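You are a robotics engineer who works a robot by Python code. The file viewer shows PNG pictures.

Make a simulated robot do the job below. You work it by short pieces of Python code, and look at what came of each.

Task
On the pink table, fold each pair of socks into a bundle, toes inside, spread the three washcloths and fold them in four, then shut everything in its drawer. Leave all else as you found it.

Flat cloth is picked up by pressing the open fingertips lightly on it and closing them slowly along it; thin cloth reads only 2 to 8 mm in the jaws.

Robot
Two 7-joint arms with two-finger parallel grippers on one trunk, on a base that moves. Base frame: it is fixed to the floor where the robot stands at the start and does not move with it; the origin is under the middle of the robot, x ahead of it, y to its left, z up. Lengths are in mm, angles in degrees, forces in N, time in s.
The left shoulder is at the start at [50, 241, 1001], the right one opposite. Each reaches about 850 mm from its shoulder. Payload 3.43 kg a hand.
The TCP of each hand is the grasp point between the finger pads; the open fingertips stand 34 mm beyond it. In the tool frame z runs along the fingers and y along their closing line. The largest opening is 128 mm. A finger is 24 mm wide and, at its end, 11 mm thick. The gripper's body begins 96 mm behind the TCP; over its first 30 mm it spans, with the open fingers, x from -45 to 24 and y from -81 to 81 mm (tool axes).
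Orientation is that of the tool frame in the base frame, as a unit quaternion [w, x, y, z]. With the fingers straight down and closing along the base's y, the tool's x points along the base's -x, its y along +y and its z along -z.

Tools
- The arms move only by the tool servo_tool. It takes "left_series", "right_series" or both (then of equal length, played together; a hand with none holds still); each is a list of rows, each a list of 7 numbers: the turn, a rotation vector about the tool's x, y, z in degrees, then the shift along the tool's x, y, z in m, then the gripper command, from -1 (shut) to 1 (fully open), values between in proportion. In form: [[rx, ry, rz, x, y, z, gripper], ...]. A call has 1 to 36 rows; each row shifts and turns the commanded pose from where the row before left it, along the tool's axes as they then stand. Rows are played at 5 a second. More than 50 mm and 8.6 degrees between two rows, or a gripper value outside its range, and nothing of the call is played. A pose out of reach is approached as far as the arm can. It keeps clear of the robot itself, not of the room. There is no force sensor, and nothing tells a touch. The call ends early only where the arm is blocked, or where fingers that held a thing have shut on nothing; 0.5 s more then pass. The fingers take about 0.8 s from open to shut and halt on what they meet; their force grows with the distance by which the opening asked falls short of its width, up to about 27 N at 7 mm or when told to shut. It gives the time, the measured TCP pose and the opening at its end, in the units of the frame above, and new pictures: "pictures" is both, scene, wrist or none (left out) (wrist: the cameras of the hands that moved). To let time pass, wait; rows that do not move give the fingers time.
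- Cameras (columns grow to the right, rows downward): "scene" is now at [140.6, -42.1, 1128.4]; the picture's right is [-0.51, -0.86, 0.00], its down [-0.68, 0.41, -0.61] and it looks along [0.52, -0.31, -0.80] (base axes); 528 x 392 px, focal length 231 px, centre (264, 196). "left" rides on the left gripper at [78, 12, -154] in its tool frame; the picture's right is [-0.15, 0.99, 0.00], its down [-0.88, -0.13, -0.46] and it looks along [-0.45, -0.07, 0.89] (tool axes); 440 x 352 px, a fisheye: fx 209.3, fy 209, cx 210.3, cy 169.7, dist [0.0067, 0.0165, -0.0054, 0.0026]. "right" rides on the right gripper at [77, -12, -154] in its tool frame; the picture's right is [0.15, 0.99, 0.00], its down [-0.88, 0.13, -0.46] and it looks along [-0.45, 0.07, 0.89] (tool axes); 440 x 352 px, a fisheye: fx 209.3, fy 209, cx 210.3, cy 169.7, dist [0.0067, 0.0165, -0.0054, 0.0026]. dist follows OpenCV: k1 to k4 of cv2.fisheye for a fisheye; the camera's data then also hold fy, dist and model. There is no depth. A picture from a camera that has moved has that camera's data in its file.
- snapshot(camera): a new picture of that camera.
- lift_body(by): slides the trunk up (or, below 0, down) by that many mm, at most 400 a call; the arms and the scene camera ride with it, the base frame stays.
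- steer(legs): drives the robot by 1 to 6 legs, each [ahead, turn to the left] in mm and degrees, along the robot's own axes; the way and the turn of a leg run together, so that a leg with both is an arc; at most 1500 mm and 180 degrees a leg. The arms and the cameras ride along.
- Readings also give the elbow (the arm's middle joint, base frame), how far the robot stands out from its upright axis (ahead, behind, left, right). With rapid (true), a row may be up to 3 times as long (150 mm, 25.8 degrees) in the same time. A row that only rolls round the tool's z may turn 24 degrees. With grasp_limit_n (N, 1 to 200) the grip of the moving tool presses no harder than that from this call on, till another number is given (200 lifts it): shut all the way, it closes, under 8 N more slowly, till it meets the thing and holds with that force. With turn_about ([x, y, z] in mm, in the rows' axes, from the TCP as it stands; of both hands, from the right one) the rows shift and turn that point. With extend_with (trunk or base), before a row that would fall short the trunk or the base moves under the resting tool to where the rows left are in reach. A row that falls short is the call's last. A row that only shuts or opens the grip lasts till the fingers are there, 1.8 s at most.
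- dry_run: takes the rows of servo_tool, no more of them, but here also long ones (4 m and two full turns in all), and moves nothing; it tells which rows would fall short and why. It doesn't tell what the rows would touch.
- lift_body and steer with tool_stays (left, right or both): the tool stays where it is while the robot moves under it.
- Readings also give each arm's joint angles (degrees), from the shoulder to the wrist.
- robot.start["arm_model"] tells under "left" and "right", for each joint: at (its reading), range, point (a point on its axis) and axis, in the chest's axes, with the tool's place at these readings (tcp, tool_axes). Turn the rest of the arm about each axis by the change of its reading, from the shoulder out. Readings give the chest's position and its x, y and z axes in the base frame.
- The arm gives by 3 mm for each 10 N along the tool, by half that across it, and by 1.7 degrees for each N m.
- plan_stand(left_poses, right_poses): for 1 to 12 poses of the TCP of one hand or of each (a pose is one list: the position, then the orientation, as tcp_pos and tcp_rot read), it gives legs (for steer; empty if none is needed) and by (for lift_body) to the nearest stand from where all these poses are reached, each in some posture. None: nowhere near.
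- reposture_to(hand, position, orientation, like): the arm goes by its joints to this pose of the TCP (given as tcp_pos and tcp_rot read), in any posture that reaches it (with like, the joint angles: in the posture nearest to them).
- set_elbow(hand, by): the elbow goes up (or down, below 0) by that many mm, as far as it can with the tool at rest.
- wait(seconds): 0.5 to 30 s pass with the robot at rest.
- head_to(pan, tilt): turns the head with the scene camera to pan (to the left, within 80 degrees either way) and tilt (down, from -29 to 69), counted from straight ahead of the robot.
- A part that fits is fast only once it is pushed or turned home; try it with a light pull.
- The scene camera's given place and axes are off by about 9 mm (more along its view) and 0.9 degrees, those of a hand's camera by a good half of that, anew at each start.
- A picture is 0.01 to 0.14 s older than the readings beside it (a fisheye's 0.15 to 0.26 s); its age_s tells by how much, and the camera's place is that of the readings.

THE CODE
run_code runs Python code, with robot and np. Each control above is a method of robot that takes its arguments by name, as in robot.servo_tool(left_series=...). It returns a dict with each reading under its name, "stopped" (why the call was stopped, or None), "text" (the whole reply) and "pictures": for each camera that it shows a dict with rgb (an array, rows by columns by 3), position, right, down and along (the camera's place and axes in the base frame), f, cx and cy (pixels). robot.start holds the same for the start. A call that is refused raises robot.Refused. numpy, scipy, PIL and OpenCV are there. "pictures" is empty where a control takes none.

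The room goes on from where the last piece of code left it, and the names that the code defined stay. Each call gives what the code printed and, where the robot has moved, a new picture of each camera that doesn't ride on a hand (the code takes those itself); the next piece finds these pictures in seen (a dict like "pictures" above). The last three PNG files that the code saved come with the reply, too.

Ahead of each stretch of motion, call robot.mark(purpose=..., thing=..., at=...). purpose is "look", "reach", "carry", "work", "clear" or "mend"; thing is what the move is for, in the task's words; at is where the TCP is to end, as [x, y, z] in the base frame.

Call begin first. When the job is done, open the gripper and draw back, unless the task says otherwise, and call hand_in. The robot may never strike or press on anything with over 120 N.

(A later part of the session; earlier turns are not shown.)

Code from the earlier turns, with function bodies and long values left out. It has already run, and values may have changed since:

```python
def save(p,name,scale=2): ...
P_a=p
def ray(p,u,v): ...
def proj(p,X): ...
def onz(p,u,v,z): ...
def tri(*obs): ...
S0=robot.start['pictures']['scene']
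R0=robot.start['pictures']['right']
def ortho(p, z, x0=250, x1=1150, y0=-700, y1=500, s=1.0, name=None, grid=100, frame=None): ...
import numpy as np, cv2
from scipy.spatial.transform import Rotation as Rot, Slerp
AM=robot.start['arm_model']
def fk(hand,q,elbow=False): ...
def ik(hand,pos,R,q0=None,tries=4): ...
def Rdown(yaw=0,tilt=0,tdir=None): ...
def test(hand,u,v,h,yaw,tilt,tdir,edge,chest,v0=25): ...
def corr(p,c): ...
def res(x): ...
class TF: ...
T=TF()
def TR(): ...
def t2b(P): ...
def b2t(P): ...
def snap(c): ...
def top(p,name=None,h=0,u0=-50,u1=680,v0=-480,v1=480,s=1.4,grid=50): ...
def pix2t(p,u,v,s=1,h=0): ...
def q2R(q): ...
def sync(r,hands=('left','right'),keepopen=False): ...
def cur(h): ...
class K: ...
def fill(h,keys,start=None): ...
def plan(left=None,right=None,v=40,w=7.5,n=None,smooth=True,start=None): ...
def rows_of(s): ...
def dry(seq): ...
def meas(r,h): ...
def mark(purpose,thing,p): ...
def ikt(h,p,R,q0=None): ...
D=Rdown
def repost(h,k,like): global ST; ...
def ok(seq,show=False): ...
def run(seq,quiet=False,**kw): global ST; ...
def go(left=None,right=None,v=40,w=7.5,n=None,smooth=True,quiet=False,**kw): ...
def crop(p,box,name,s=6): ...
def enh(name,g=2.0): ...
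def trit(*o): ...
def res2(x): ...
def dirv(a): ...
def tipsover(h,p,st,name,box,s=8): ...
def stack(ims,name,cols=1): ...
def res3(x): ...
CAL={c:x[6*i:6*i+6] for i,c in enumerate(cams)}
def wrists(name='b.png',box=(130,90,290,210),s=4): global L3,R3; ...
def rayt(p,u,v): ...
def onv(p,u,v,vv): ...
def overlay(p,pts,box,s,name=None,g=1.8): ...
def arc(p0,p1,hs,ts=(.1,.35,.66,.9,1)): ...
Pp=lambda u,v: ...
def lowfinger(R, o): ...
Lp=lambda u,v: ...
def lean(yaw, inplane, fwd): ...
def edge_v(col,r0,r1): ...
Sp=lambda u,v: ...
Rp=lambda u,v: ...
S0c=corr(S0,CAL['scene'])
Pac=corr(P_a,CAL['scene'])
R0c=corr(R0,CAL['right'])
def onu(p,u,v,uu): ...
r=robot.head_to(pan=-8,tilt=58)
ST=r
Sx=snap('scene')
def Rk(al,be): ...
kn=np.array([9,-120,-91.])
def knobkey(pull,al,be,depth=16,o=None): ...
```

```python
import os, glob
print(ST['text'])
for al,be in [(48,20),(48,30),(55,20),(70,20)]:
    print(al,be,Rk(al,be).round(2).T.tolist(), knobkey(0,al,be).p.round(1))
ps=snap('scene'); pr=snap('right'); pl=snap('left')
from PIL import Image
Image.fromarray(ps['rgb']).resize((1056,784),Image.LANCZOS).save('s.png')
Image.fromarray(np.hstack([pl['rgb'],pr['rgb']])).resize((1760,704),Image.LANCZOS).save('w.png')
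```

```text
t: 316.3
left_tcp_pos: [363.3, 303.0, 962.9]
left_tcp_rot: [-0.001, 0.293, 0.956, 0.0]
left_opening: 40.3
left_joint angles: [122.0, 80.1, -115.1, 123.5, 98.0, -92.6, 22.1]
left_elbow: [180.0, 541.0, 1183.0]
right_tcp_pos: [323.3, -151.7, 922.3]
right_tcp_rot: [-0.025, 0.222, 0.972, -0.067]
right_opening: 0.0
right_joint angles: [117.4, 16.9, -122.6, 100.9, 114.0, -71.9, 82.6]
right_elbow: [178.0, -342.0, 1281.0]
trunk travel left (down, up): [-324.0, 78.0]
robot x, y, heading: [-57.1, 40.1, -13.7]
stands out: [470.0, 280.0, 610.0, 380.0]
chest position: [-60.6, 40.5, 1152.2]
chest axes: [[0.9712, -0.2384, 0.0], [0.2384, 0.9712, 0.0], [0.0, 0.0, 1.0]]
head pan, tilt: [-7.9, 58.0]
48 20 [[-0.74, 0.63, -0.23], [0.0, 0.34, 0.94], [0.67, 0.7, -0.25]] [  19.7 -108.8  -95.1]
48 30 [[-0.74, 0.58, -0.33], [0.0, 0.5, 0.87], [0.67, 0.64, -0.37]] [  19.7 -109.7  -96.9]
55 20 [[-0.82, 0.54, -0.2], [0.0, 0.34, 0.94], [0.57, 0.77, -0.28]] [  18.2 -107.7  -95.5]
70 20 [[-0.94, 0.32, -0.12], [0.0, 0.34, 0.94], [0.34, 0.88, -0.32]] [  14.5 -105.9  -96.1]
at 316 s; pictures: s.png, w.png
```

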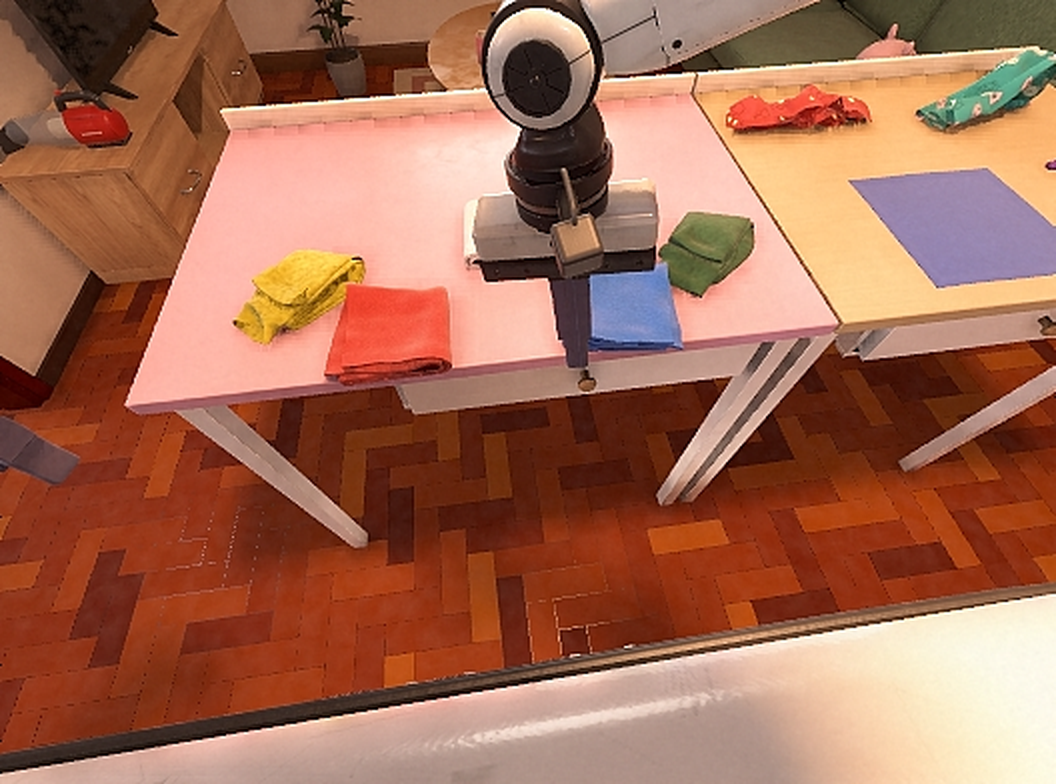

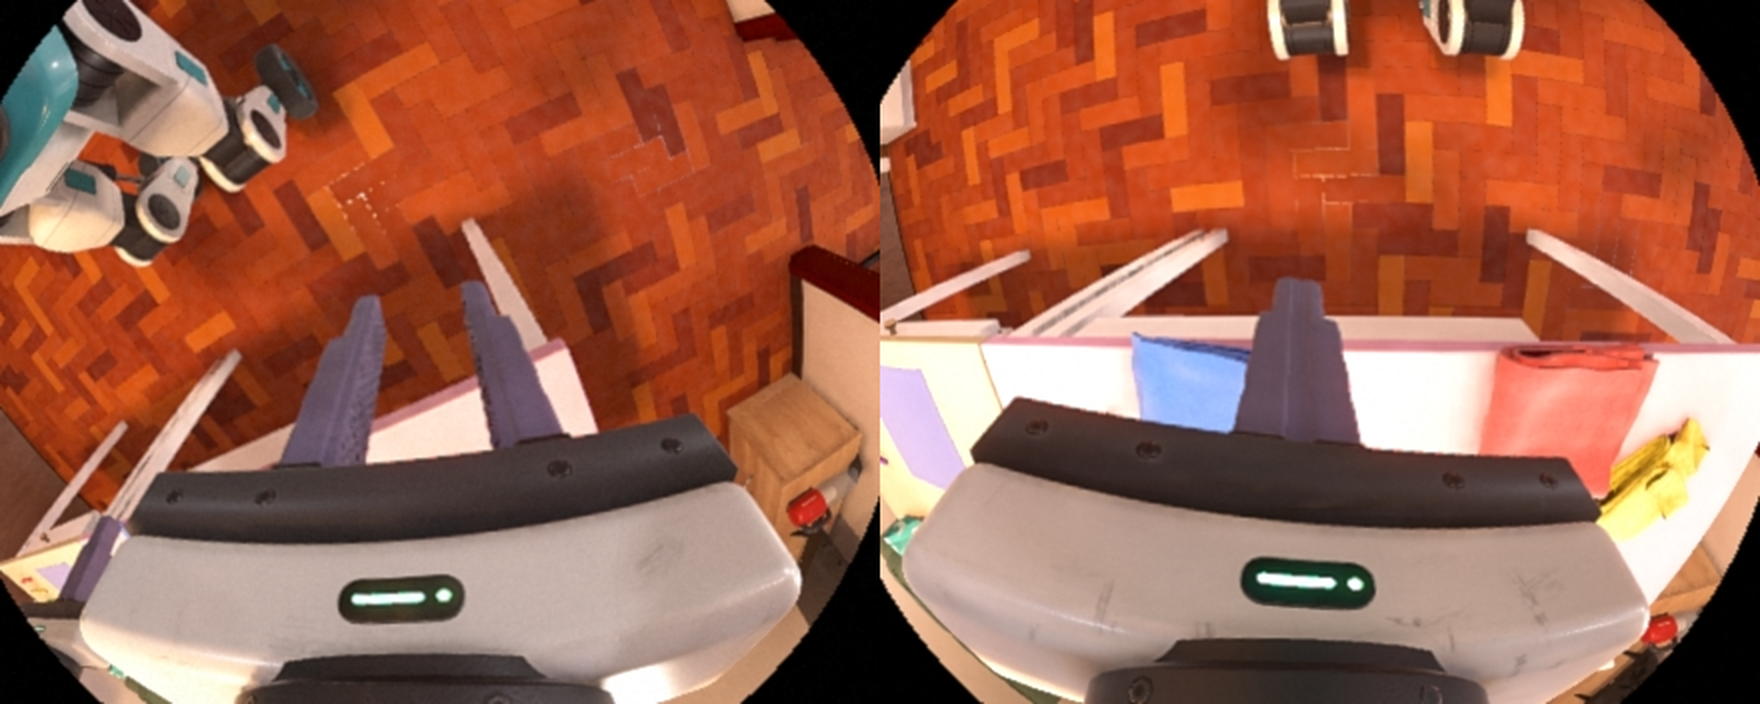

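```python
def gpts(k):
    """sample points of the gripper (table frame)"""
    P=[]
    o=k.o/2
    for s in (-1,1):
        for z,th,wd in ((0,11,12),(-34,16,12),(-70,22,13),(-100,26,14),(-130,28,15)):
            for x in (-wd,wd):
                for y in (o,o+th): P.append([x,s*y,z])
    nf=len(P)
    for z in (-130,-160,-200):
        for x in (-45,-10,24):
            for y in (-81,-40,0,40,81): P.append([x,y,z])
    for z in (-165,-215):
        for x in (55,105):
            for y in (-35,35): P.append([x,y,z])
    for z in (-240,-300):
        for a in np.radians(np.arange(0,360,45)): P.append([50*np.cos(a),50*np.sin(a),z])
    return k.p+np.array(P,float)@k.R.T,nf
def boxd(P,lo,hi):
    d=np.maximum(np.maximum(np.array(lo)-P,P-np.array(hi)),0); out=np.linalg.norm(d,axis=1)
    ins=np.minimum(P-np.array(lo),np.array(hi)-P).min(1)
    return np.where(out>0,out,-ins)
OBS={'top':([0,-1400,-25],[605,450,0]),'blue':([-20,-245,-5],[140,-78,18]),'panel':([30,-378,-153],[48,141,-28])}
def clear(seq,h,obs=None):
    obs=obs or OBS; res={}
    for n,(lo,hi) in obs.items():
        ds=[(boxd(gpts(k)[0],lo,hi).min().round(0),i) for i,k in enumerate(seq[h])]
        res[n]=min(ds)
    return res
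pre=knobkey(0,48,22,-48,56)
Rm=Slerp([0,1],Rot.from_matrix([cur('right').R,pre.R]))(0.72).as_matrix()
seq=plan(right=[K([-68,-160,-30],Rm,50),pre])
print(pre.p,clear(seq,'right'),ok(seq,True))
seq2=plan(right=[K([-68,-160,-30],Rm,50),pre,knobkey(0,48,22,13,56)])
print(clear(seq2,'right'))
im=crop(ps,(270,165,320,205),'k.png',16)
```

```text
dry 13 rows: every row is in reach
[ -23.11826911 -153.07353042  -77.63742633] {'top': (np.float64(20.0), 13), 'blue': (np.float64(25.0), 11), 'panel': (np.float64(44.0), 13)} True
{'top': (np.float64(16.0), 15), 'blue': (np.float64(17.0), 15), 'panel': (np.float64(3.0), 15)}
at 316 s; pictures: scene, k.png
```

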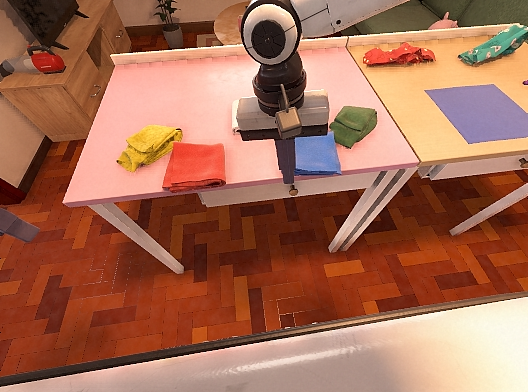

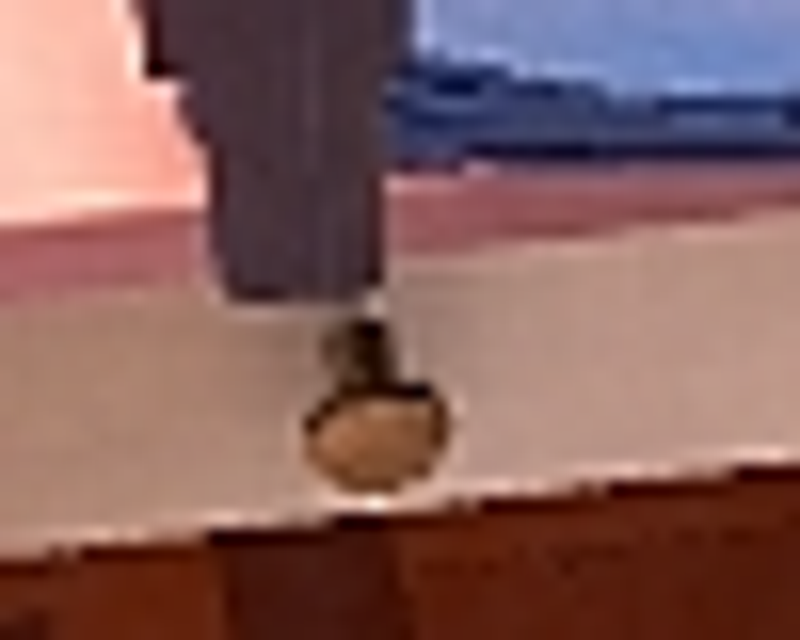

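```python
mark('reach','drawer knob',[9,-120,-91])
r=go(right=[K([-68,-160,-30],Rm,50),pre])
pr1=snap('right'); ps1=snap('scene')
save(pr1,'r.png',3)
```

```text
right t 320.0 tip [ -23.7 -153.1  -78.1] err [-0.6 -0.1 -0.4] rot err 0.3 open 56.1 q [-8, 49, -31, 95, -25, 20, 133]
at 320 s; pictures: scene, r.png
```

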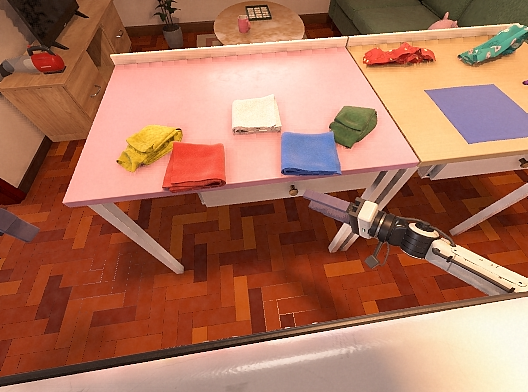

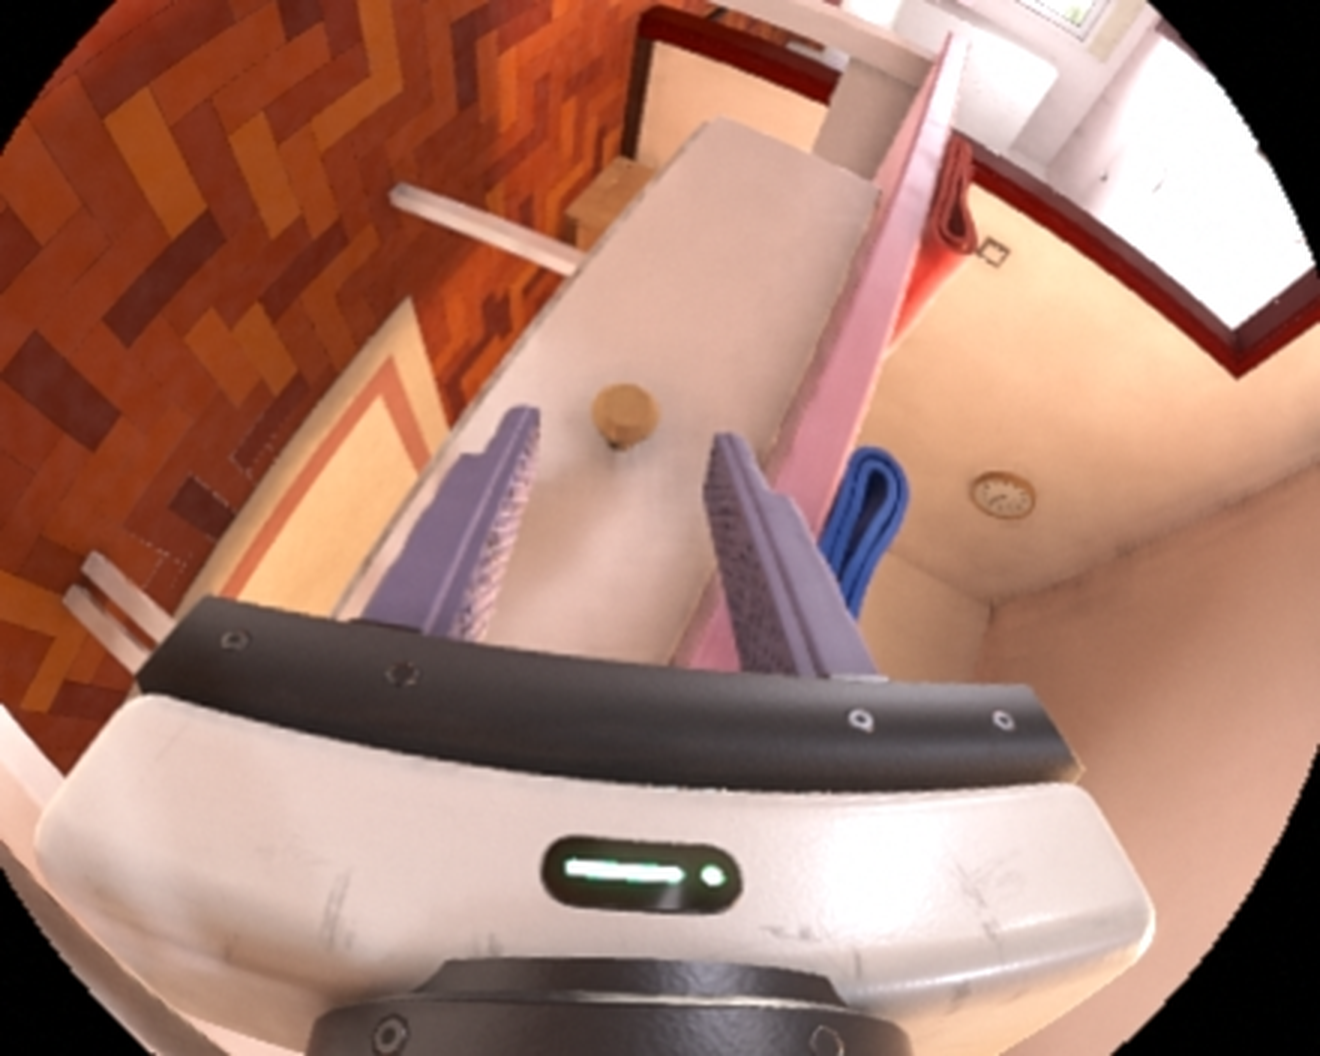

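```python
a=crop(pr1,(188,118,228,158),'k1.png',20)
b=crop(ps1,(278,172,318,212),'k2.png',20)
print(trit((pr1,625/3-.5,412/3-.5),(ps1,270+377/16-.5,165+443/16-.5)))
print(onu(pr1,625/3-.5,412/3-.5,6), onu(ps1,270+377/16-.5,165+443/16-.5,6))
print(b2t(pr1['position']))
```

```text
(array([  11., -119.,  -93.]), [0.9, 0.9])
[   6. -122.  -92.] [   6. -117.  -87.]
[-209.73480271 -243.37569574  -53.8245251 ]
at 320 s; pictures: k1.png, k2.png
```

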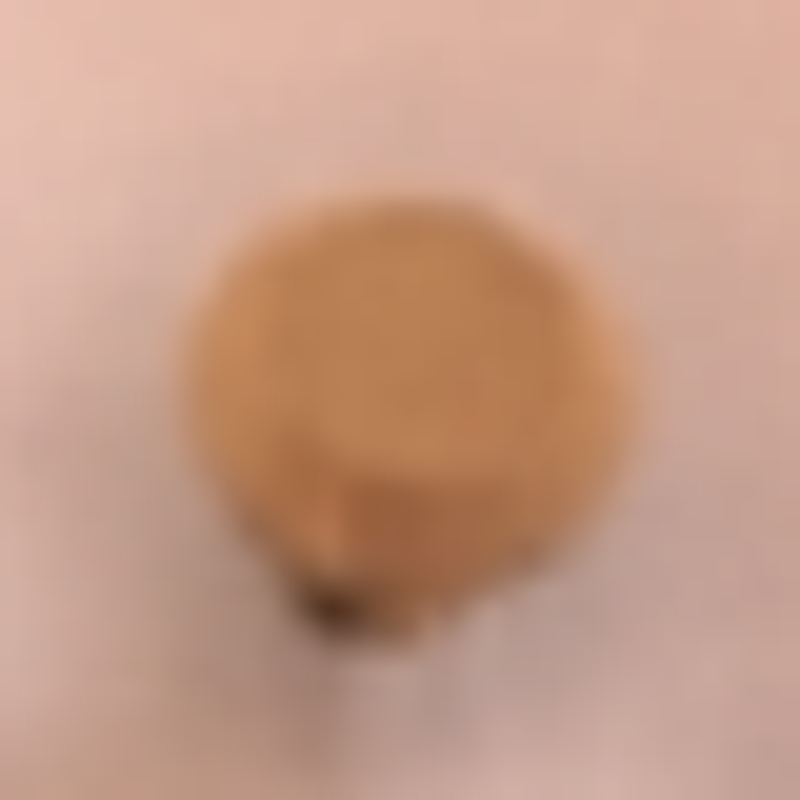

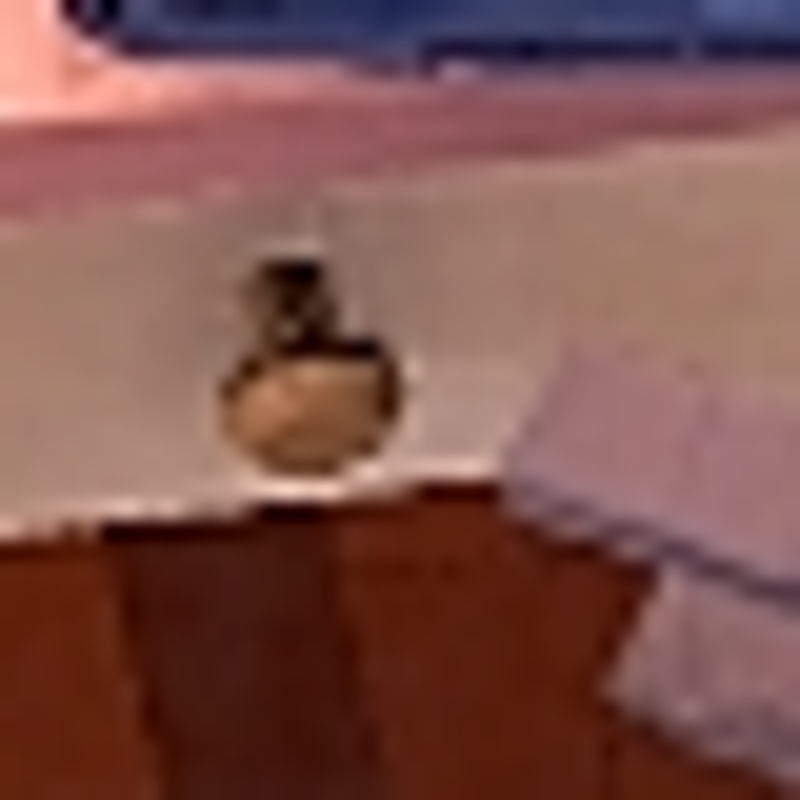

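```python
kn=np.array([11,-119.5,-92.5])
print(knobkey(0,48,22,13).p)
r=go(right=[knobkey(0,48,22,13,50),knobkey(0.5,48,22,13,0)],v=25,n=[3,2],smooth=False)
mark('work','drawer',[-40,-120,-92])
r=go(right=[knobkey(6,48,22,13),knobkey(50,50,22,13)],v=15)
pr2=snap('right'); save(pr2,'r.png',2)
```

```text
[  19.69869788 -110.54258551  -96.11903037]
right t 322.3 tip [  19.3 -109.1  -94.2] err [0.1 1.4 1.9] rot err 0.4 open 25.7 q [5, 42, -40, 87, -28, 18, 135]
right t 323.6 tip [ -23.  -109.   -94.4] err [7.6 1.3 1.8] rot err 0.7 open 25.7 q [-3, 45, -37, 94, -26, 16, 131]
at 324 s; pictures: scene, r.png
```

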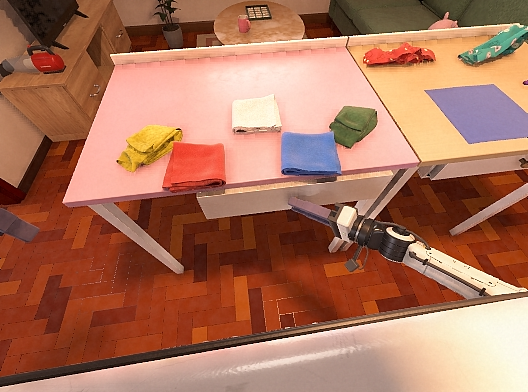

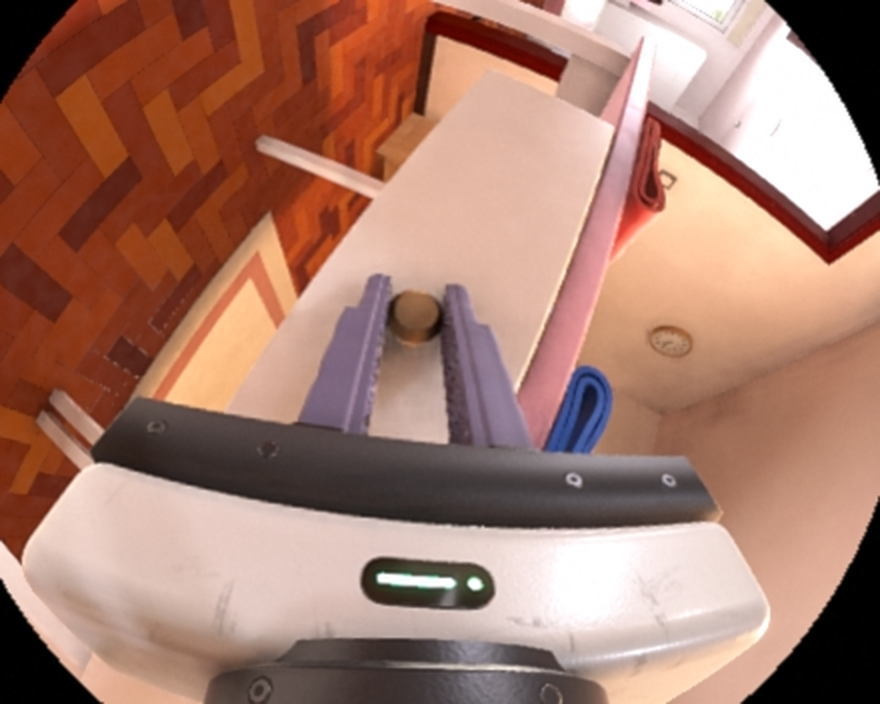

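```python
kn=np.array([11,-118.2,-90.7])
print(ok(plan(right=[knobkey(220,55,22,13),knobkey(325,58,22,13)],v=25),True))
mark('work','drawer',[-300,-120,-92])
r=go(right=[knobkey(220,55,22,13)],v=25)
pr2=snap('right'); save(pr2,'r.png',2)
```

```text
dry 12 rows: every row is in reach
True
right t 325.5 tip [-193.7 -108.7  -94.6] err [ 7.8 -0.4  0.1] rot err 0.9 open 25.7 q [-38, 46, -20, 109, -27, 23, 117]
at 325 s; pictures: scene, r.png
```

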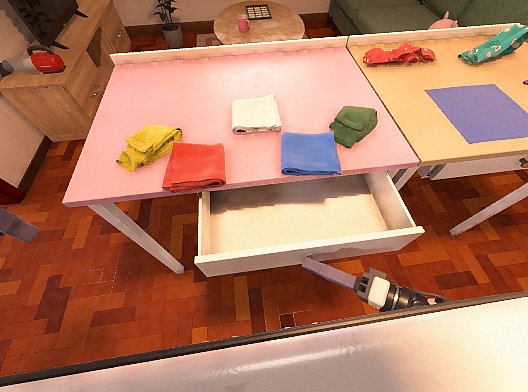

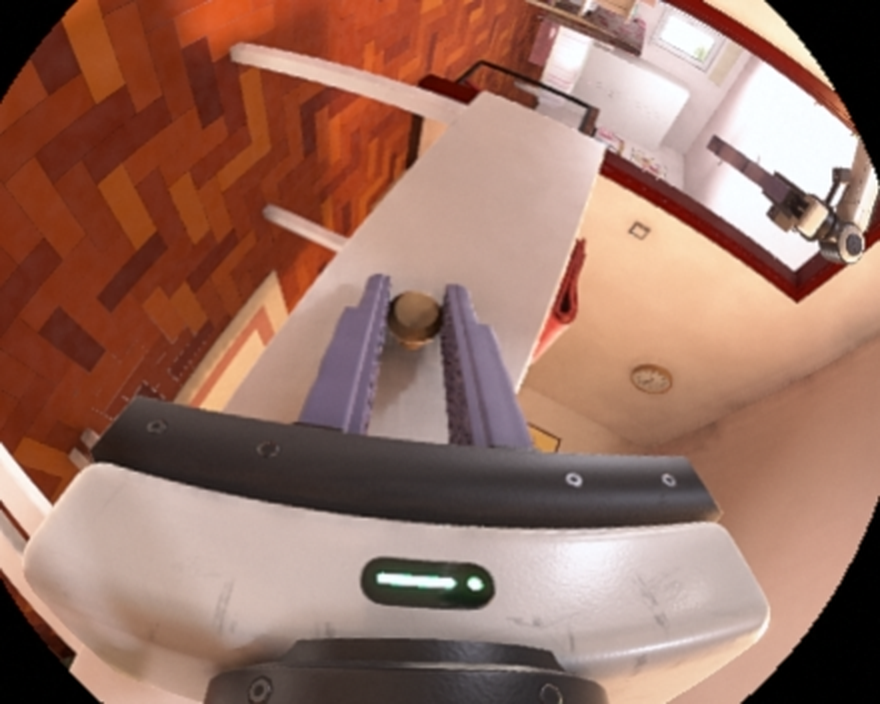

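```python
for pull,al in ((262,56),(290,57),(314,58)):
    r=go(right=[knobkey(pull,al,22,13)],v=14)
    e=meas(r,'right')-cur('right').p
    if e[0]>11 or r['right_opening']<22: break
ps2=snap('scene'); crop(ps2,(160,150,470,330),'s.png',4)
```

```text
right t 326.8 tip [-235.7 -108.6  -94.6] err [ 8.  -0.4  0.1] rot err 1.1 open 25.7 q [-46, 45, -17, 111, -26, 25, 112]
right t 327.9 tip [-263.7 -108.5  -94.7] err [ 8.2 -0.4  0.1] rot err 0.6 open 25.7 q [-51, 44, -15, 111, -28, 28, 112]
right t 328.7 tip [-288.1 -108.5  -94.8] err [ 8.  -0.5  0. ] rot err 1.0 open 25.7 q [-55, 44, -14, 112, -28, 30, 109]
at 329 s; pictures: scene, s.png
```

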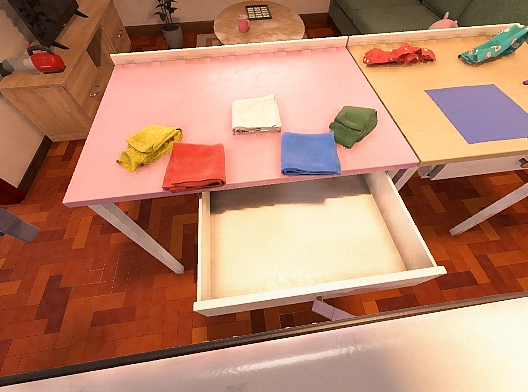

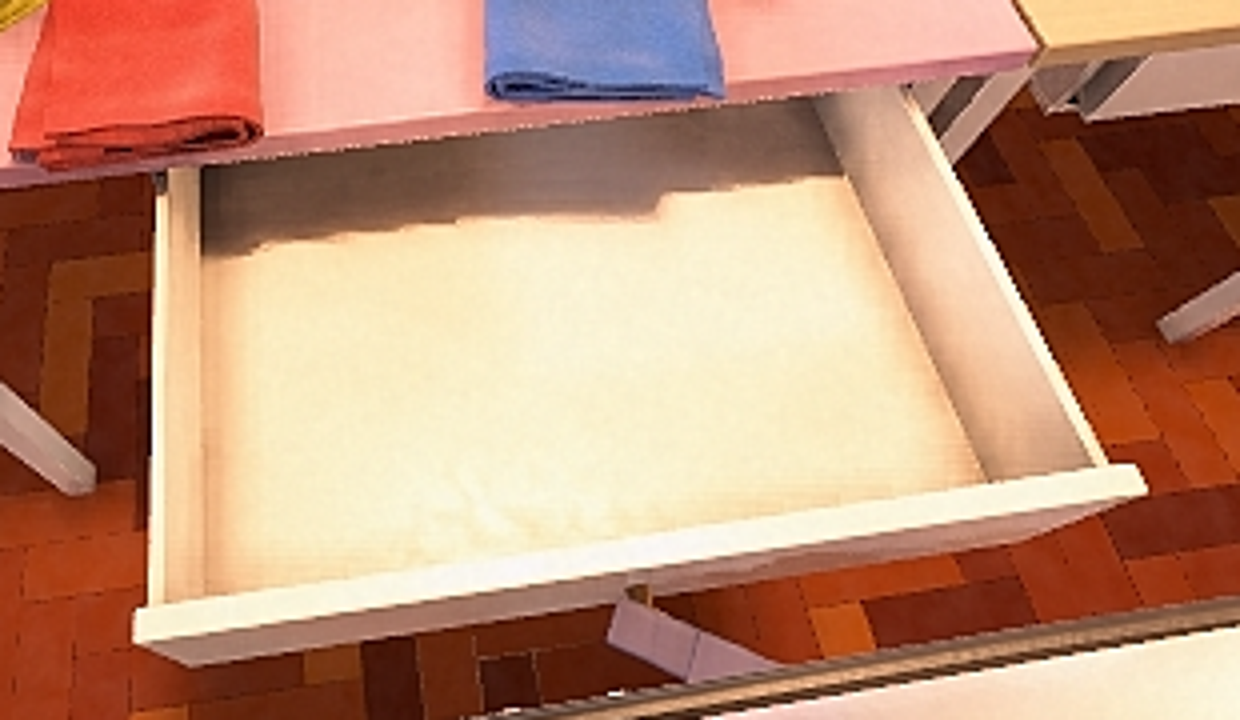

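```python
def cp(x,y,box=(160,150),s=4): return box[0]+x/s-.5, box[1]+y/s-.5
for nm,(x,y) in dict(pfl=(134,640),pfr=(1147,490),pbl=(134,609),pbr=(1135,465)).items(): print(nm,pix2t(ps2,*cp(x,y),s=1,h=-28)if 0 else b2t(onz(ps2,*cp(x,y),T.o[2]-28)).round(0))
for nm,(x,y) in dict(lw0=(166,600),lw1=(168,170),rw0=(1097,467),rw1=(897,88)).items(): print(nm,b2t(onz(ps2,*cp(x,y),T.o[2]-35)).round(0))
for hh in (-130,-140,-150):
  print(hh,[b2t(onz(ps2,*cp(x,y),T.o[2]+hh)).round(0).tolist() for x,y in ((205,595),(200,170),(985,482),(812,97))])
print(onu(ps2,*cp(190,667),-276),onu(ps2,*cp(1020,540),-276))
print(b2t(ps2['position']))
top(ps2,'t.png',h=10,u0=-320,u1=380,v0=-480,v1=480,s=1.5)
```

```text
pfl [-271.  142.  -28.]
pfr [-271. -381.  -28.]
pbl [-257.  142.  -28.]
pbr [-258. -382.  -28.]
lw0 [-254.  128.  -35.]
lw1 [  6. 129. -35.]
rw0 [-255. -366.  -35.]
rw1 [   4. -365.  -35.]
-130 [[-238.0, 128.0, -130.0], [68.0, 128.0, -130.0], [-239.0, -363.0, -130.0], [70.0, -364.0, -130.0]]
-140 [[-236.0, 130.0, -140.0], [75.0, 130.0, -140.0], [-237.0, -369.0, -140.0], [77.0, -370.0, -140.0]]
-150 [[-235.0, 132.0, -150.0], [81.0, 132.0, -150.0], [-235.0, -375.0, -150.0], [83.0, -376.0, -150.0]]
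[-276.  135. -115.] [-276. -352. -106.]
[-339.41860348    8.81233201  467.00008504]
at 329 s; pictures: t.png
```

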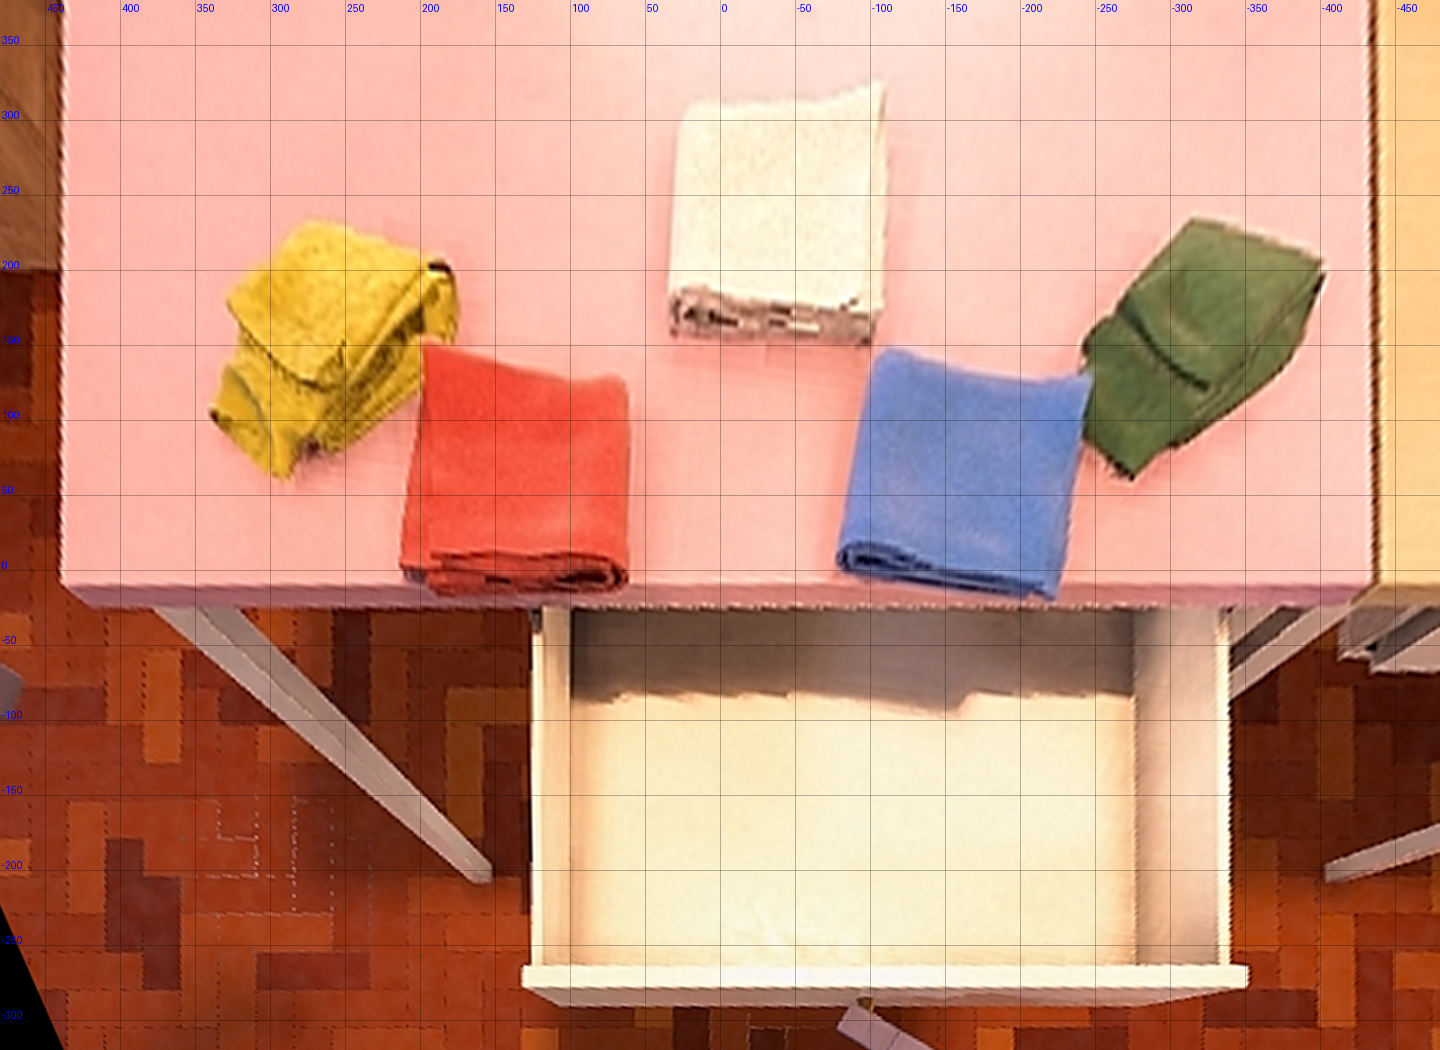

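```python
OBS={'top':([0,-1400,-25],[605,450,0]),'panel':([-275,-382,-153],[-257,142,-28]),'lw':([-257,128,-145],[150,138,-33]),'rw':([-257,-375,-145],[150,-365,-33]),'floor':([-257,-365,-150],[150,128,-135])}
def Rc(h,tilt,yaw=0): return D((-90 if h=='right' else 90)+yaw,tilt,yaw)
def nup(R):
    y=R[:,1]; return y if (y[0]+y[2])>0 else -y
def UP(p,R,o,oc=None):
    "inner tip edge of the upper/far finger at p"
    return K(np.array(p,float)-nup(R)*o/2,R,o if oc is None else oc)
def cl(seq,h): return {k:(float(a),b) for k,(a,b) in clear(seq,h).items()}
c=cur('right'); m=meas(ST,'right'); print(c.p,m)
Rb=Rc('right',52,-9)
S=Slerp([0,1],Rot.from_matrix([c.R,Rb]))
k0=K(m+[-1,0,0],c.R,52)
keys=[k0,K([-304,-160,-74],c.R,52),K([-304,-176,0],S(0.15).as_matrix(),52),K([-240,-172,45],S(0.5).as_matrix(),58),UP([5,-157,62],Rb,62)]
seq=plan(right=keys,n=[3,2,2,2,2])
print(ok(seq,True),cl(seq,'right'))
k2=[UP([27,-159,30],Rb,62),UP([27,-159,14.5],Rb,62),UP([0,-155,14.5],Rb,62),UP([0,-155,17],Rb,13,0),
    K([-5,-190,80],Rc('right',35,-5)),K([-60,-275,50],Rc('right',25)),K([-35,-277,-25],Rc('right',25)),K([-105,-277,-122],Rc('right',25)),K([-130,-277,-110],Rc('right',15),45),K([-130,-250,20],Rc('right',15),45)]
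seq2=plan(right=keys+k2)
print(ok(seq2,True),cl(seq2,'right'))
```

```text
[-296.11104956 -107.97814547  -94.82989731] [-288.14443863 -108.48016828  -94.78404172]
dry 18 rows: right hand would fall short: row 10, 11, 12, 13, 14, 15, 16, 17, 18 (row 10: joint 4 at its end (1 is at the shoulder); short by 9.0 mm and 2.0 degrees; another posture of the arm reaches the last pose; with extend_with the robot looks for a place from which the rows are in reach)
False {'top': (34.0, 18), 'panel': (4.0, 2), 'lw': (212.0, 18), 'rw': (93.0, 5), 'floor': (23.0, 3)}
dry 37 rows: right hand would fall short: row 8, 9, 10, 11, 12, 13, 14, 15, 16, 17, 18, 19, 20, 21, 22, 23, 24, 25, 26, 27, 28, 29, 30, 31, 32, 33, 34, 35, 36 (row 8: joint 4 at its end (1 is at the shoulder); short by 9.0 mm and 2.0 degrees; another posture of the arm reaches the last pose; with extend_with the robot looks for a place from which the rows are in reach)
False {'top': (9.0, 16), 'panel': (4.0, 1), 'lw': (181.0, 18), 'rw': (43.0, 30), 'floor': (8.0, 31)}
at 329 s; pictures: scene
```

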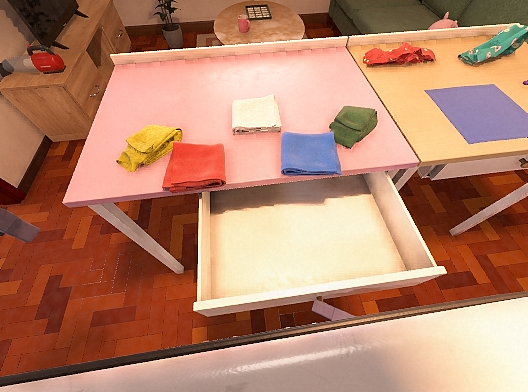

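```python
def wd(seq,h):
    ch=b2t(ST['chest position']); sh=ch+[50,241 if h=='left' else -241,0]
    return [int(np.linalg.norm(k.p-270*k.R[:,2]-sh)) for k in seq[h]]
keys=[k0,K([-305,-160,-74],c.R,52),K([-303,-185,5],c.R,52),K([-170,-180,30],S(0.2).as_matrix(),56),K([-70,-165,36],S(0.65).as_matrix(),60),UP([10,-157,55],Rb,62)]
seq=plan(right=keys,n=[3,2,2,2,2,2])
print(ok(seq,True),cl(seq,'right'),wd(seq,'right'))
seq2=plan(right=keys+k2)
print(ok(seq2,True),cl(seq2,'right'),wd(seq2,'right'))
```

```text
dry 21 rows: right hand would fall short: row 19, 20 (row 19: joint 4, 5 at its end (1 is at the shoulder); short by 15.0 mm and 6.0 degrees; another posture of the arm reaches the last pose; with extend_with the robot looks for a place from which the rows are in reach)
False {'top': (27.0, 21), 'panel': (4.0, 2), 'lw': (207.0, 21), 'rw': (53.0, 11), 'floor': (23.0, 3)} [375, 375, 375, 375, 376, 373, 356, 333, 316, 301, 287, 279, 274, 260, 247, 237, 231, 230, 236, 248, 265, 286]
dry 41 rows: right hand would fall short: row 22, 23, 24, 25, 26, 27, 28, 29, 30, 31, 32, 33, 34, 35, 36 (row 22: the arm would meet the robot's body; short by 14.0 mm and 2.0 degrees; another posture of the arm reaches the last pose; with extend_with the robot looks for a place from which the rows are in reach)
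False {'top': (9.0, 20), 'panel': (4.0, 1), 'lw': (181.0, 22), 'rw': (43.0, 34), 'floor': (8.0, 35)} [375, 375, 376, 373, 356, 333, 316, 301, 287, 279, 274, 260, 247, 237, 231, 230, 236, 247, 264, 286, 312, 321, 304, 300, 284, 278, 285, 280, 269, 274, 295, 322, 329, 331, 328, 322, 317, 316, 306, 288, 268, 249]
at 329 s; pictures: scene
```

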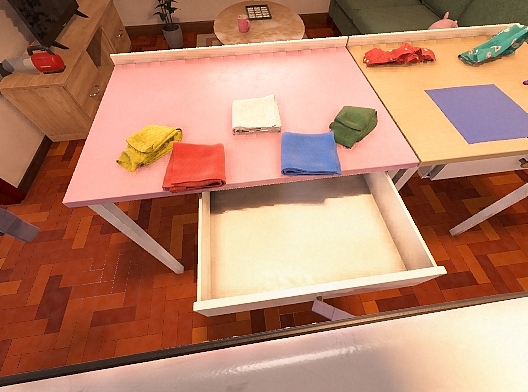

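```python
print(AM['right']['range']); print(AM['left']['range'])
print(np.round(AM['right']['point']).tolist()); print(np.round(AM['right']['axis'],2).tolist(), AM['right']['at'])
def fam(h,k,dz=0,N=40,du=0):
    ch=np.array(ST['chest position'])+[0,0,dz]+TR()@np.array([du,0,0]); A=np.array(ST['chest axes']).T
    P,Rb_=k.tcp(); out=[]; rng=np.random.default_rng(1); rg=np.array(AM[h]['range'],float)
    for i in range(N):
        q0=rng.uniform(rg[:,0],rg[:,1]); e,q=ik(h,A.T@(P-ch),A.T@Rb_,q0,tries=1)
        if e<1:
            el=b2t(ch+A@fk(h,q,True)[2][3]); out.append((q.round().astype(int).tolist(),el.round().astype(int).tolist(),int(np.minimum(q-rg[:,0],rg[:,1]-q).min())))
    out.sort(); res=[]
    for o in out:
        if not res or all(np.abs(np.array(o[0])-r_[0]).max()>18 for r_ in res): res.append(o)
    return res
for nm,k in (('clamp',UP([0,-155,14.5],Rb,30)),('hang',K([-60,-275,50],Rc('right',25))),('lay',K([-105,-277,-122],Rc('right',25)))):
    print(nm)
    for o in fam('right',k): print('  ',o)
```

```text
[[-66.0, 170.0], [-23.0, 147.0], [-147.0, 147.0], [2.0, 144.0], [-164.0, 164.0], [-115.0, 115.0], [-172.0, 172.0]]
[[-66.0, 170.0], [-23.0, 147.0], [-147.0, 147.0], [2.0, 144.0], [-164.0, 164.0], [-115.0, 115.0], [-172.0, 172.0]]
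[[50.0, -177.0, 0.0], [50.0, -241.0, 0.0], [55.0, -325.0, 40.0], [86.0, -519.0, 134.0], [165.0, -464.0, 113.0], [300.0, -323.0, 56.0], [300.0, -323.0, 1.0]]
[[0.0, -1.0, 0.0], [-0.99, 0.0, 0.12], [0.05, -0.9, 0.43], [-0.06, 0.42, 0.9], [0.66, 0.69, -0.28], [0.72, -0.69, 0.0], [0.0, 0.0, -1.0]] [-7.04, 115.57, 10.05, 135.3, 109.83, -73.72, 46.4]
clamp
   ([-17, -19, -12, 129, -29, -61, 97], [-503, -117, 69], 4)
   ([-8, 6, -25, 129, -27, -74, 123], [-462, -247, 45], 15)
   ([-4, 15, -31, 129, 155, 79, -47], [-437, -291, 51], 8)
   ([8, 29, -45, 129, -19, -86, 150], [-380, -359, 81], 15)
   ([28, 40, -67, 129, -10, -91, 169], [-310, -405, 136], 3)
   ([56, 43, -97, 129, 0, -93, -169], [-235, -417, 218], 3)
   ([88, 31, -131, 129, 14, -89, -141], [-162, -367, 330], 15)
   ([98, 22, -142, 129, -161, 85, 52], [-142, -324, 376], 3)
hang
   ([-63, 107, 47, 135, -122, 62, -20], [-333, -512, 388], 3)
   ([-63, 107, 47, 135, 58, -62, 160], [-333, -512, 388], 3)
   ([-47, 115, 27, 135, -121, 53, -14], [-320, -498, 435], 9)
   ([-43, 119, 21, 135, 59, -49, 169], [-313, -489, 454], 3)
   ([-36, 135, 8, 135, -125, 35, 3], [-288, -438, 520], 9)
   ([-35, 144, 3, 135, 48, -27, -165], [-274, -401, 549], 3)
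   ([9, 32, -1, 135, -148, 112, -66], [-372, -382, 96], 3)
   ([9, 32, -1, 135, 32, -112, 114], [-372, -382, 96], 3)
   ([20, 64, -24, 135, -130, 89, -40], [-367, -495, 223], 9)
   ([24, 67, -30, 135, 52, -86, 142], [-364, -502, 242], 9)
   ([61, 77, -73, 135, 56, -74, 151], [-351, -518, 315], 9)
   ([71, 77, -84, 135, -123, 72, -27], [-348, -518, 327], 9)
   ([89, 77, -102, 135, 57, -69, 155], [-344, -518, 347], 9)
   ([126, 70, -144, 135, -121, 58, -17], [-327, -507, 410], 3)
lay
   ([-18, 35, -8, 124, -161, 74, -64], [-494, -397, 104], 3)
   ([-18, 36, -9, 124, 19, -74, 117], [-493, -400, 106], 19)
   ([-15, -6, 16, 124, 5, -84, 74], [-499, -192, 51], 16)
   ([-10, 54, -26, 124, 22, -67, 137], [-447, -468, 166], 19)
   ([-10, 54, -25, 124, -158, 67, -43], [-448, -467, 165], 6)
   ([7, 66, -48, 124, -157, 61, -28], [-402, -497, 215], 7)
   ([34, 71, -80, 124, 22, -57, 164], [-361, -506, 255], 7)
   ([40, 71, -86, 124, -158, 56, -14], [-354, -507, 262], 6)
   ([65, 69, -115, 124, -159, 53, -3], [-321, -503, 292], 4)
   ([87, 62, -142, 124, 17, -49, -169], [-277, -488, 329], 3)
at 329 s; pictures: none, as the robot has not moved
```

```python
def Rc(h,tilt,yaw=0): return D((90 if h=='right' else -90)+yaw,tilt,yaw)
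def q2K(h,q,o):
    ch=np.array(ST['chest position']); A=np.array(ST['chest axes']).T
    p,R=fk(h,q); P=ch+A@p; Rb_=A@R
    return K(b2t(P+34*Rb_[:,2]),TR().T@Rb_,o)
Rb=Rc('right',52,-9); preB=UP([12,-157,52],Rb,62)
kup=K([-303,-180,0],c.R,52)
qa=np.array(ikt('right',kup.p,kup.R)[1]); qb=np.array(ikt('right',preB.p,preB.R,[40,42,-80,129,-5,-91,0])[1]); print(qa,qb)
for t in np.linspace(0,1,9):
    k=q2K('right',qa+(qb-qa)*t,56); print(round(t,2),k.p.round(),k.R[:,2].round(2),k.R[:,0].round(2))
mid=[q2K('right',qa+(qb-qa)*t,56) for t in (0.25,0.5,0.75)]
keys=[k0,K([-305,-160,-74],c.R,52),kup]+mid+[preB]
seq=plan(right=keys,n=[3,2,2,2,2,2,2])
print(ok(seq,True),cl(seq,'right'),wd(seq,'right'))
k2=[UP([27,-159,30],Rb,62),UP([27,-159,14.5],Rb,62),UP([0,-155,14.5],Rb,62),UP([0,-155,17],Rb,13,0),
    K([-5,-190,80],Rc('right',35,-5)),K([-60,-275,50],Rc('right',25)),K([-35,-277,-25],Rc('right',25)),K([-105,-277,-122],Rc('right',25)),K([-130,-277,-110],Rc('right',15),45),K([-130,-250,20],Rc('right',15),45)]
seq2=plan(right=keys+k2)
print(ok(seq2,True),cl(seq2,'right'),wd(seq2,'right'))
```

```text
[-54  95 -41 125  51  52  48] [ 43  43 -78 131  -2 -95  -3]
0.0 [-303. -178.    1.] [ 0.53  0.79 -0.31] [-0.85  0.49 -0.21]
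0.12 [-313. -147.  -35.] [ 0.41  0.81 -0.41] [-0.89  0.27 -0.36]
0.25 [-310. -124.  -72.] [ 0.32  0.79 -0.52] [-0.87  0.02 -0.49]
0.38 [-291. -109. -105.] [ 0.26  0.72 -0.64] [-0.77 -0.24 -0.59]
0.5 [-252. -104. -127.] [ 0.27  0.61 -0.75] [-0.61 -0.49 -0.62]
0.62 [-195. -108. -130.] [ 0.34  0.45 -0.82] [-0.41 -0.71 -0.57]
0.75 [-126. -120. -107.] [ 0.48  0.27 -0.84] [-0.24 -0.87 -0.42]
0.88 [ -57. -137.  -53.] [ 0.64  0.07 -0.77] [-0.15 -0.97 -0.21]
1.0 [  -3. -156.   30.] [ 0.78 -0.13 -0.61] [-0.16 -0.99  0.  ]
dry 29 rows: every row is in reach
True {'top': (15.0, 27), 'panel': (-9.0, 14), 'lw': (202.0, 18), 'rw': (65.0, 12), 'floor': (-7.0, 16)} [375, 375, 375, 375, 376, 373, 343, 317, 313, 311, 310, 311, 310, 307, 307, 307, 307, 304, 297, 293, 291, 292, 294, 297, 298, 296, 294, 291, 289, 289]
dry 49 rows: every row is in reach
True {'top': (9.0, 28), 'panel': (-9.0, 12), 'lw': (202.0, 16), 'rw': (46.0, 43), 'floor': (-7.0, 14)} [375, 375, 376, 373, 343, 317, 313, 311, 310, 311, 310, 307, 307, 307, 307, 304, 297, 293, 291, 292, 294, 297, 295, 287, 278, 274, 277, 289, 312, 321, 304, 300, 284, 278, 285, 280, 269, 274, 295, 322, 329, 331, 328, 322, 317, 316, 306, 288, 268, 249]
at 329 s; pictures: scene
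```

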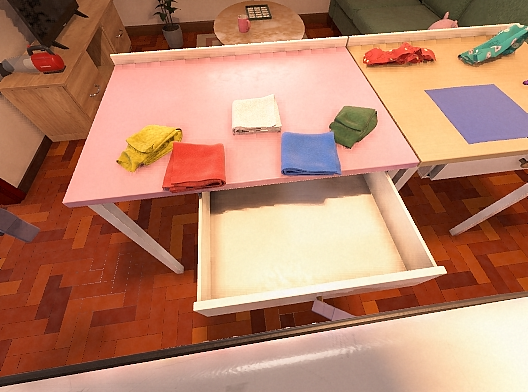

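```python
mid2=[K(p,m_.R,o) for p,m_,o in zip(([-255,-200,18],[-165,-200,18],[-65,-178,22]),mid,(54,57,60))]
keys=[k0,K([-305,-160,-74],c.R,52),kup]+mid2+[preB]
seq=plan(right=keys,n=[3,2,2,2,2,2,2])
print(ok(seq,True),cl(seq,'right'),wd(seq,'right'))
seq2=plan(right=keys+k2)
print(ok(seq2,True),cl(seq2,'right'))
OB2=dict(OBS,blue=([-20,-245,0],[140,-78,30]))
print(clear(seq,'right',OB2))
```

```text
dry 29 rows: right hand would fall short: row 27, 28, 29 (row 27: joint 1, 2 at its end (1 is at the shoulder); short by 5.0 mm and 3.0 degrees; another posture of the arm reaches the last pose; with extend_with the robot looks for a place from which the rows are in reach)
False {'top': (24.0, 29), 'panel': (4.0, 2), 'lw': (221.0, 3), 'rw': (59.0, 9), 'floor': (23.0, 3)} [375, 375, 375, 375, 376, 373, 343, 317, 309, 302, 297, 293, 290, 284, 280, 278, 279, 279, 275, 272, 269, 268, 267, 266, 263, 263, 265, 271, 279, 289]
dry 49 rows: right hand would fall short: row 19, 20, 21, 22, 23, 24, 30, 31, 32, 33 (row 19: joint 1, 2 at its end (1 is at the shoulder); short by 15.0 mm and 9.0 degrees; another posture of the arm reaches the last pose; with extend_with the robot looks for a place from which the rows are in reach)
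False {'top': (9.0, 28), 'panel': (4.0, 1), 'lw': (215.0, 30), 'rw': (46.0, 43), 'floor': (8.0, 43)}
{'top': (np.float64(24.0), 29), 'panel': (np.float64(4.0), 2), 'lw': (np.float64(221.0), 3), 'rw': (np.float64(59.0), 9), 'floor': (np.float64(23.0), 3), 'blue': (np.float64(4.0), 29)}
at 329 s; pictures: scene
```

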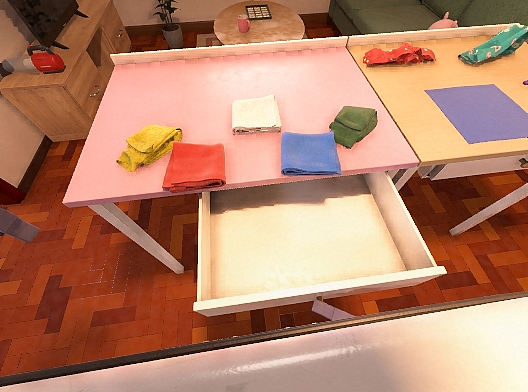

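```python
S=Slerp([0,1],Rot.from_matrix([c.R,Rb]))
preB=UP([8,-157,56],Rb,62)
def tryv(ks,show=True):
    keys=[k0,K([-305,-158,-74],c.R,52)]+ks+[preB]
    n=[3,2]+[2]*(len(ks)+1)
    seq=plan(right=keys,n=n); a=ok(seq)
    b=ok(plan(right=keys+k2)) if a else None
    print(a,b,len(seq['right']),{k:v for k,v in cl(seq,'right').items() if k in('top','rw')},'panel',min(boxd(gpts(k)[0],*OBS['panel']).min() for k in seq['right'][5:]).round(),'blue',clear(seq,'right',OB2)['blue'])
    return keys,n
V=[]
V.append(tryv([K([-300,-160,8],c.R,52),K([-190,-130,12],mid[0].R,54),K([-110,-130,10],mid[1].R,57),K([-55,-145,18],mid[2].R,60)]))
V.append(tryv([K([-300,-160,8],c.R,52),K([-170,-130,15],S(.12).as_matrix(),54),K([-70,-140,18],S(.55).as_matrix(),58)]))
V.append(tryv([K([-300,-160,8],c.R,52),K([-150,-120,15],c.R,54),K([-70,-130,10],S(.45).as_matrix(),58)]))
```

```text
dry 30 rows: right hand would fall short: row 28, 29, 30 (row 28: joint 1, 2 at its end (1 is at the shoulder); short by 6.0 mm and 6.0 degrees; another posture of the arm reaches the last pose; with extend_with the robot looks for a place from which the rows are in reach)
False None 31 {'top': (29.0, 30), 'rw': (68.0, 10)} panel 3.0 blue (np.float64(3.0), 24)
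True True 31 {'top': (29.0, 30), 'rw': (68.0, 10)} panel 8.0 blue (np.float64(4.0), 25)
True True 34 {'top': (29.0, 33), 'rw': (54.0, 11)} panel 3.0 blue (np.float64(-3.0), 27)
at 329 s; pictures: scene
```

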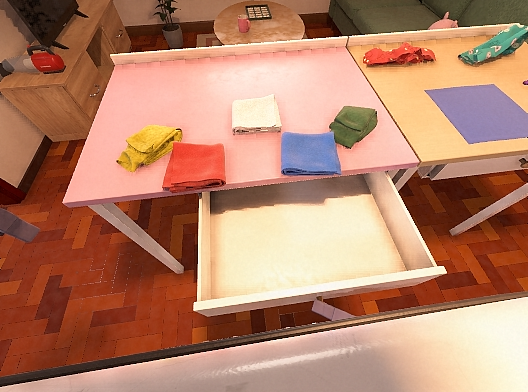

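```python
preB=UP([-4,-157,52],Rb,62)
keys,n=tryv([K([-303,-162,18],c.R,52),K([-175,-132,22],S(.12).as_matrix(),54),K([-80,-140,18],S(.55).as_matrix(),58)])
seq=plan(right=keys,n=n)
pc=min(boxd(gpts(k)[0],*OBS['panel']).min() for k in seq['right'][5:])
if ok(seq) and pc>10:
    mark('clear','drawer',[-305,-158,-74])
    run({'right':seq['right'][:6]},quiet=True)
    mark('reach','blue washcloth',[27,-159,15])
    r=run({'right':seq['right'][5:]})
    pr3=snap('right'); ps3=snap('scene'); save(pr3,'r.png',3)
```

```text
dry 30 rows: right hand would fall short: row 21, 22, 23, 24, 25, 26, 27, 28, 29, 30 (row 21: joint 2, 5 at its end (1 is at the shoulder); short by 7.0 mm and 6.0 degrees; another posture of the arm reaches the last pose; with extend_with the robot looks for a place from which the rows are in reach)
False None 31 {'top': (40.0, 30), 'rw': (75.0, 10)} panel 13.0 blue (np.float64(8.0), 27)
dry 30 rows: right hand would fall short: row 21, 22, 23, 24, 25, 26, 27, 28, 29, 30 (row 21: joint 2, 5 at its end (1 is at the shoulder); short by 7.0 mm and 6.0 degrees; another posture of the arm reaches the last pose; with extend_with the robot looks for a place from which the rows are in reach)
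at 329 s; pictures: scene
```

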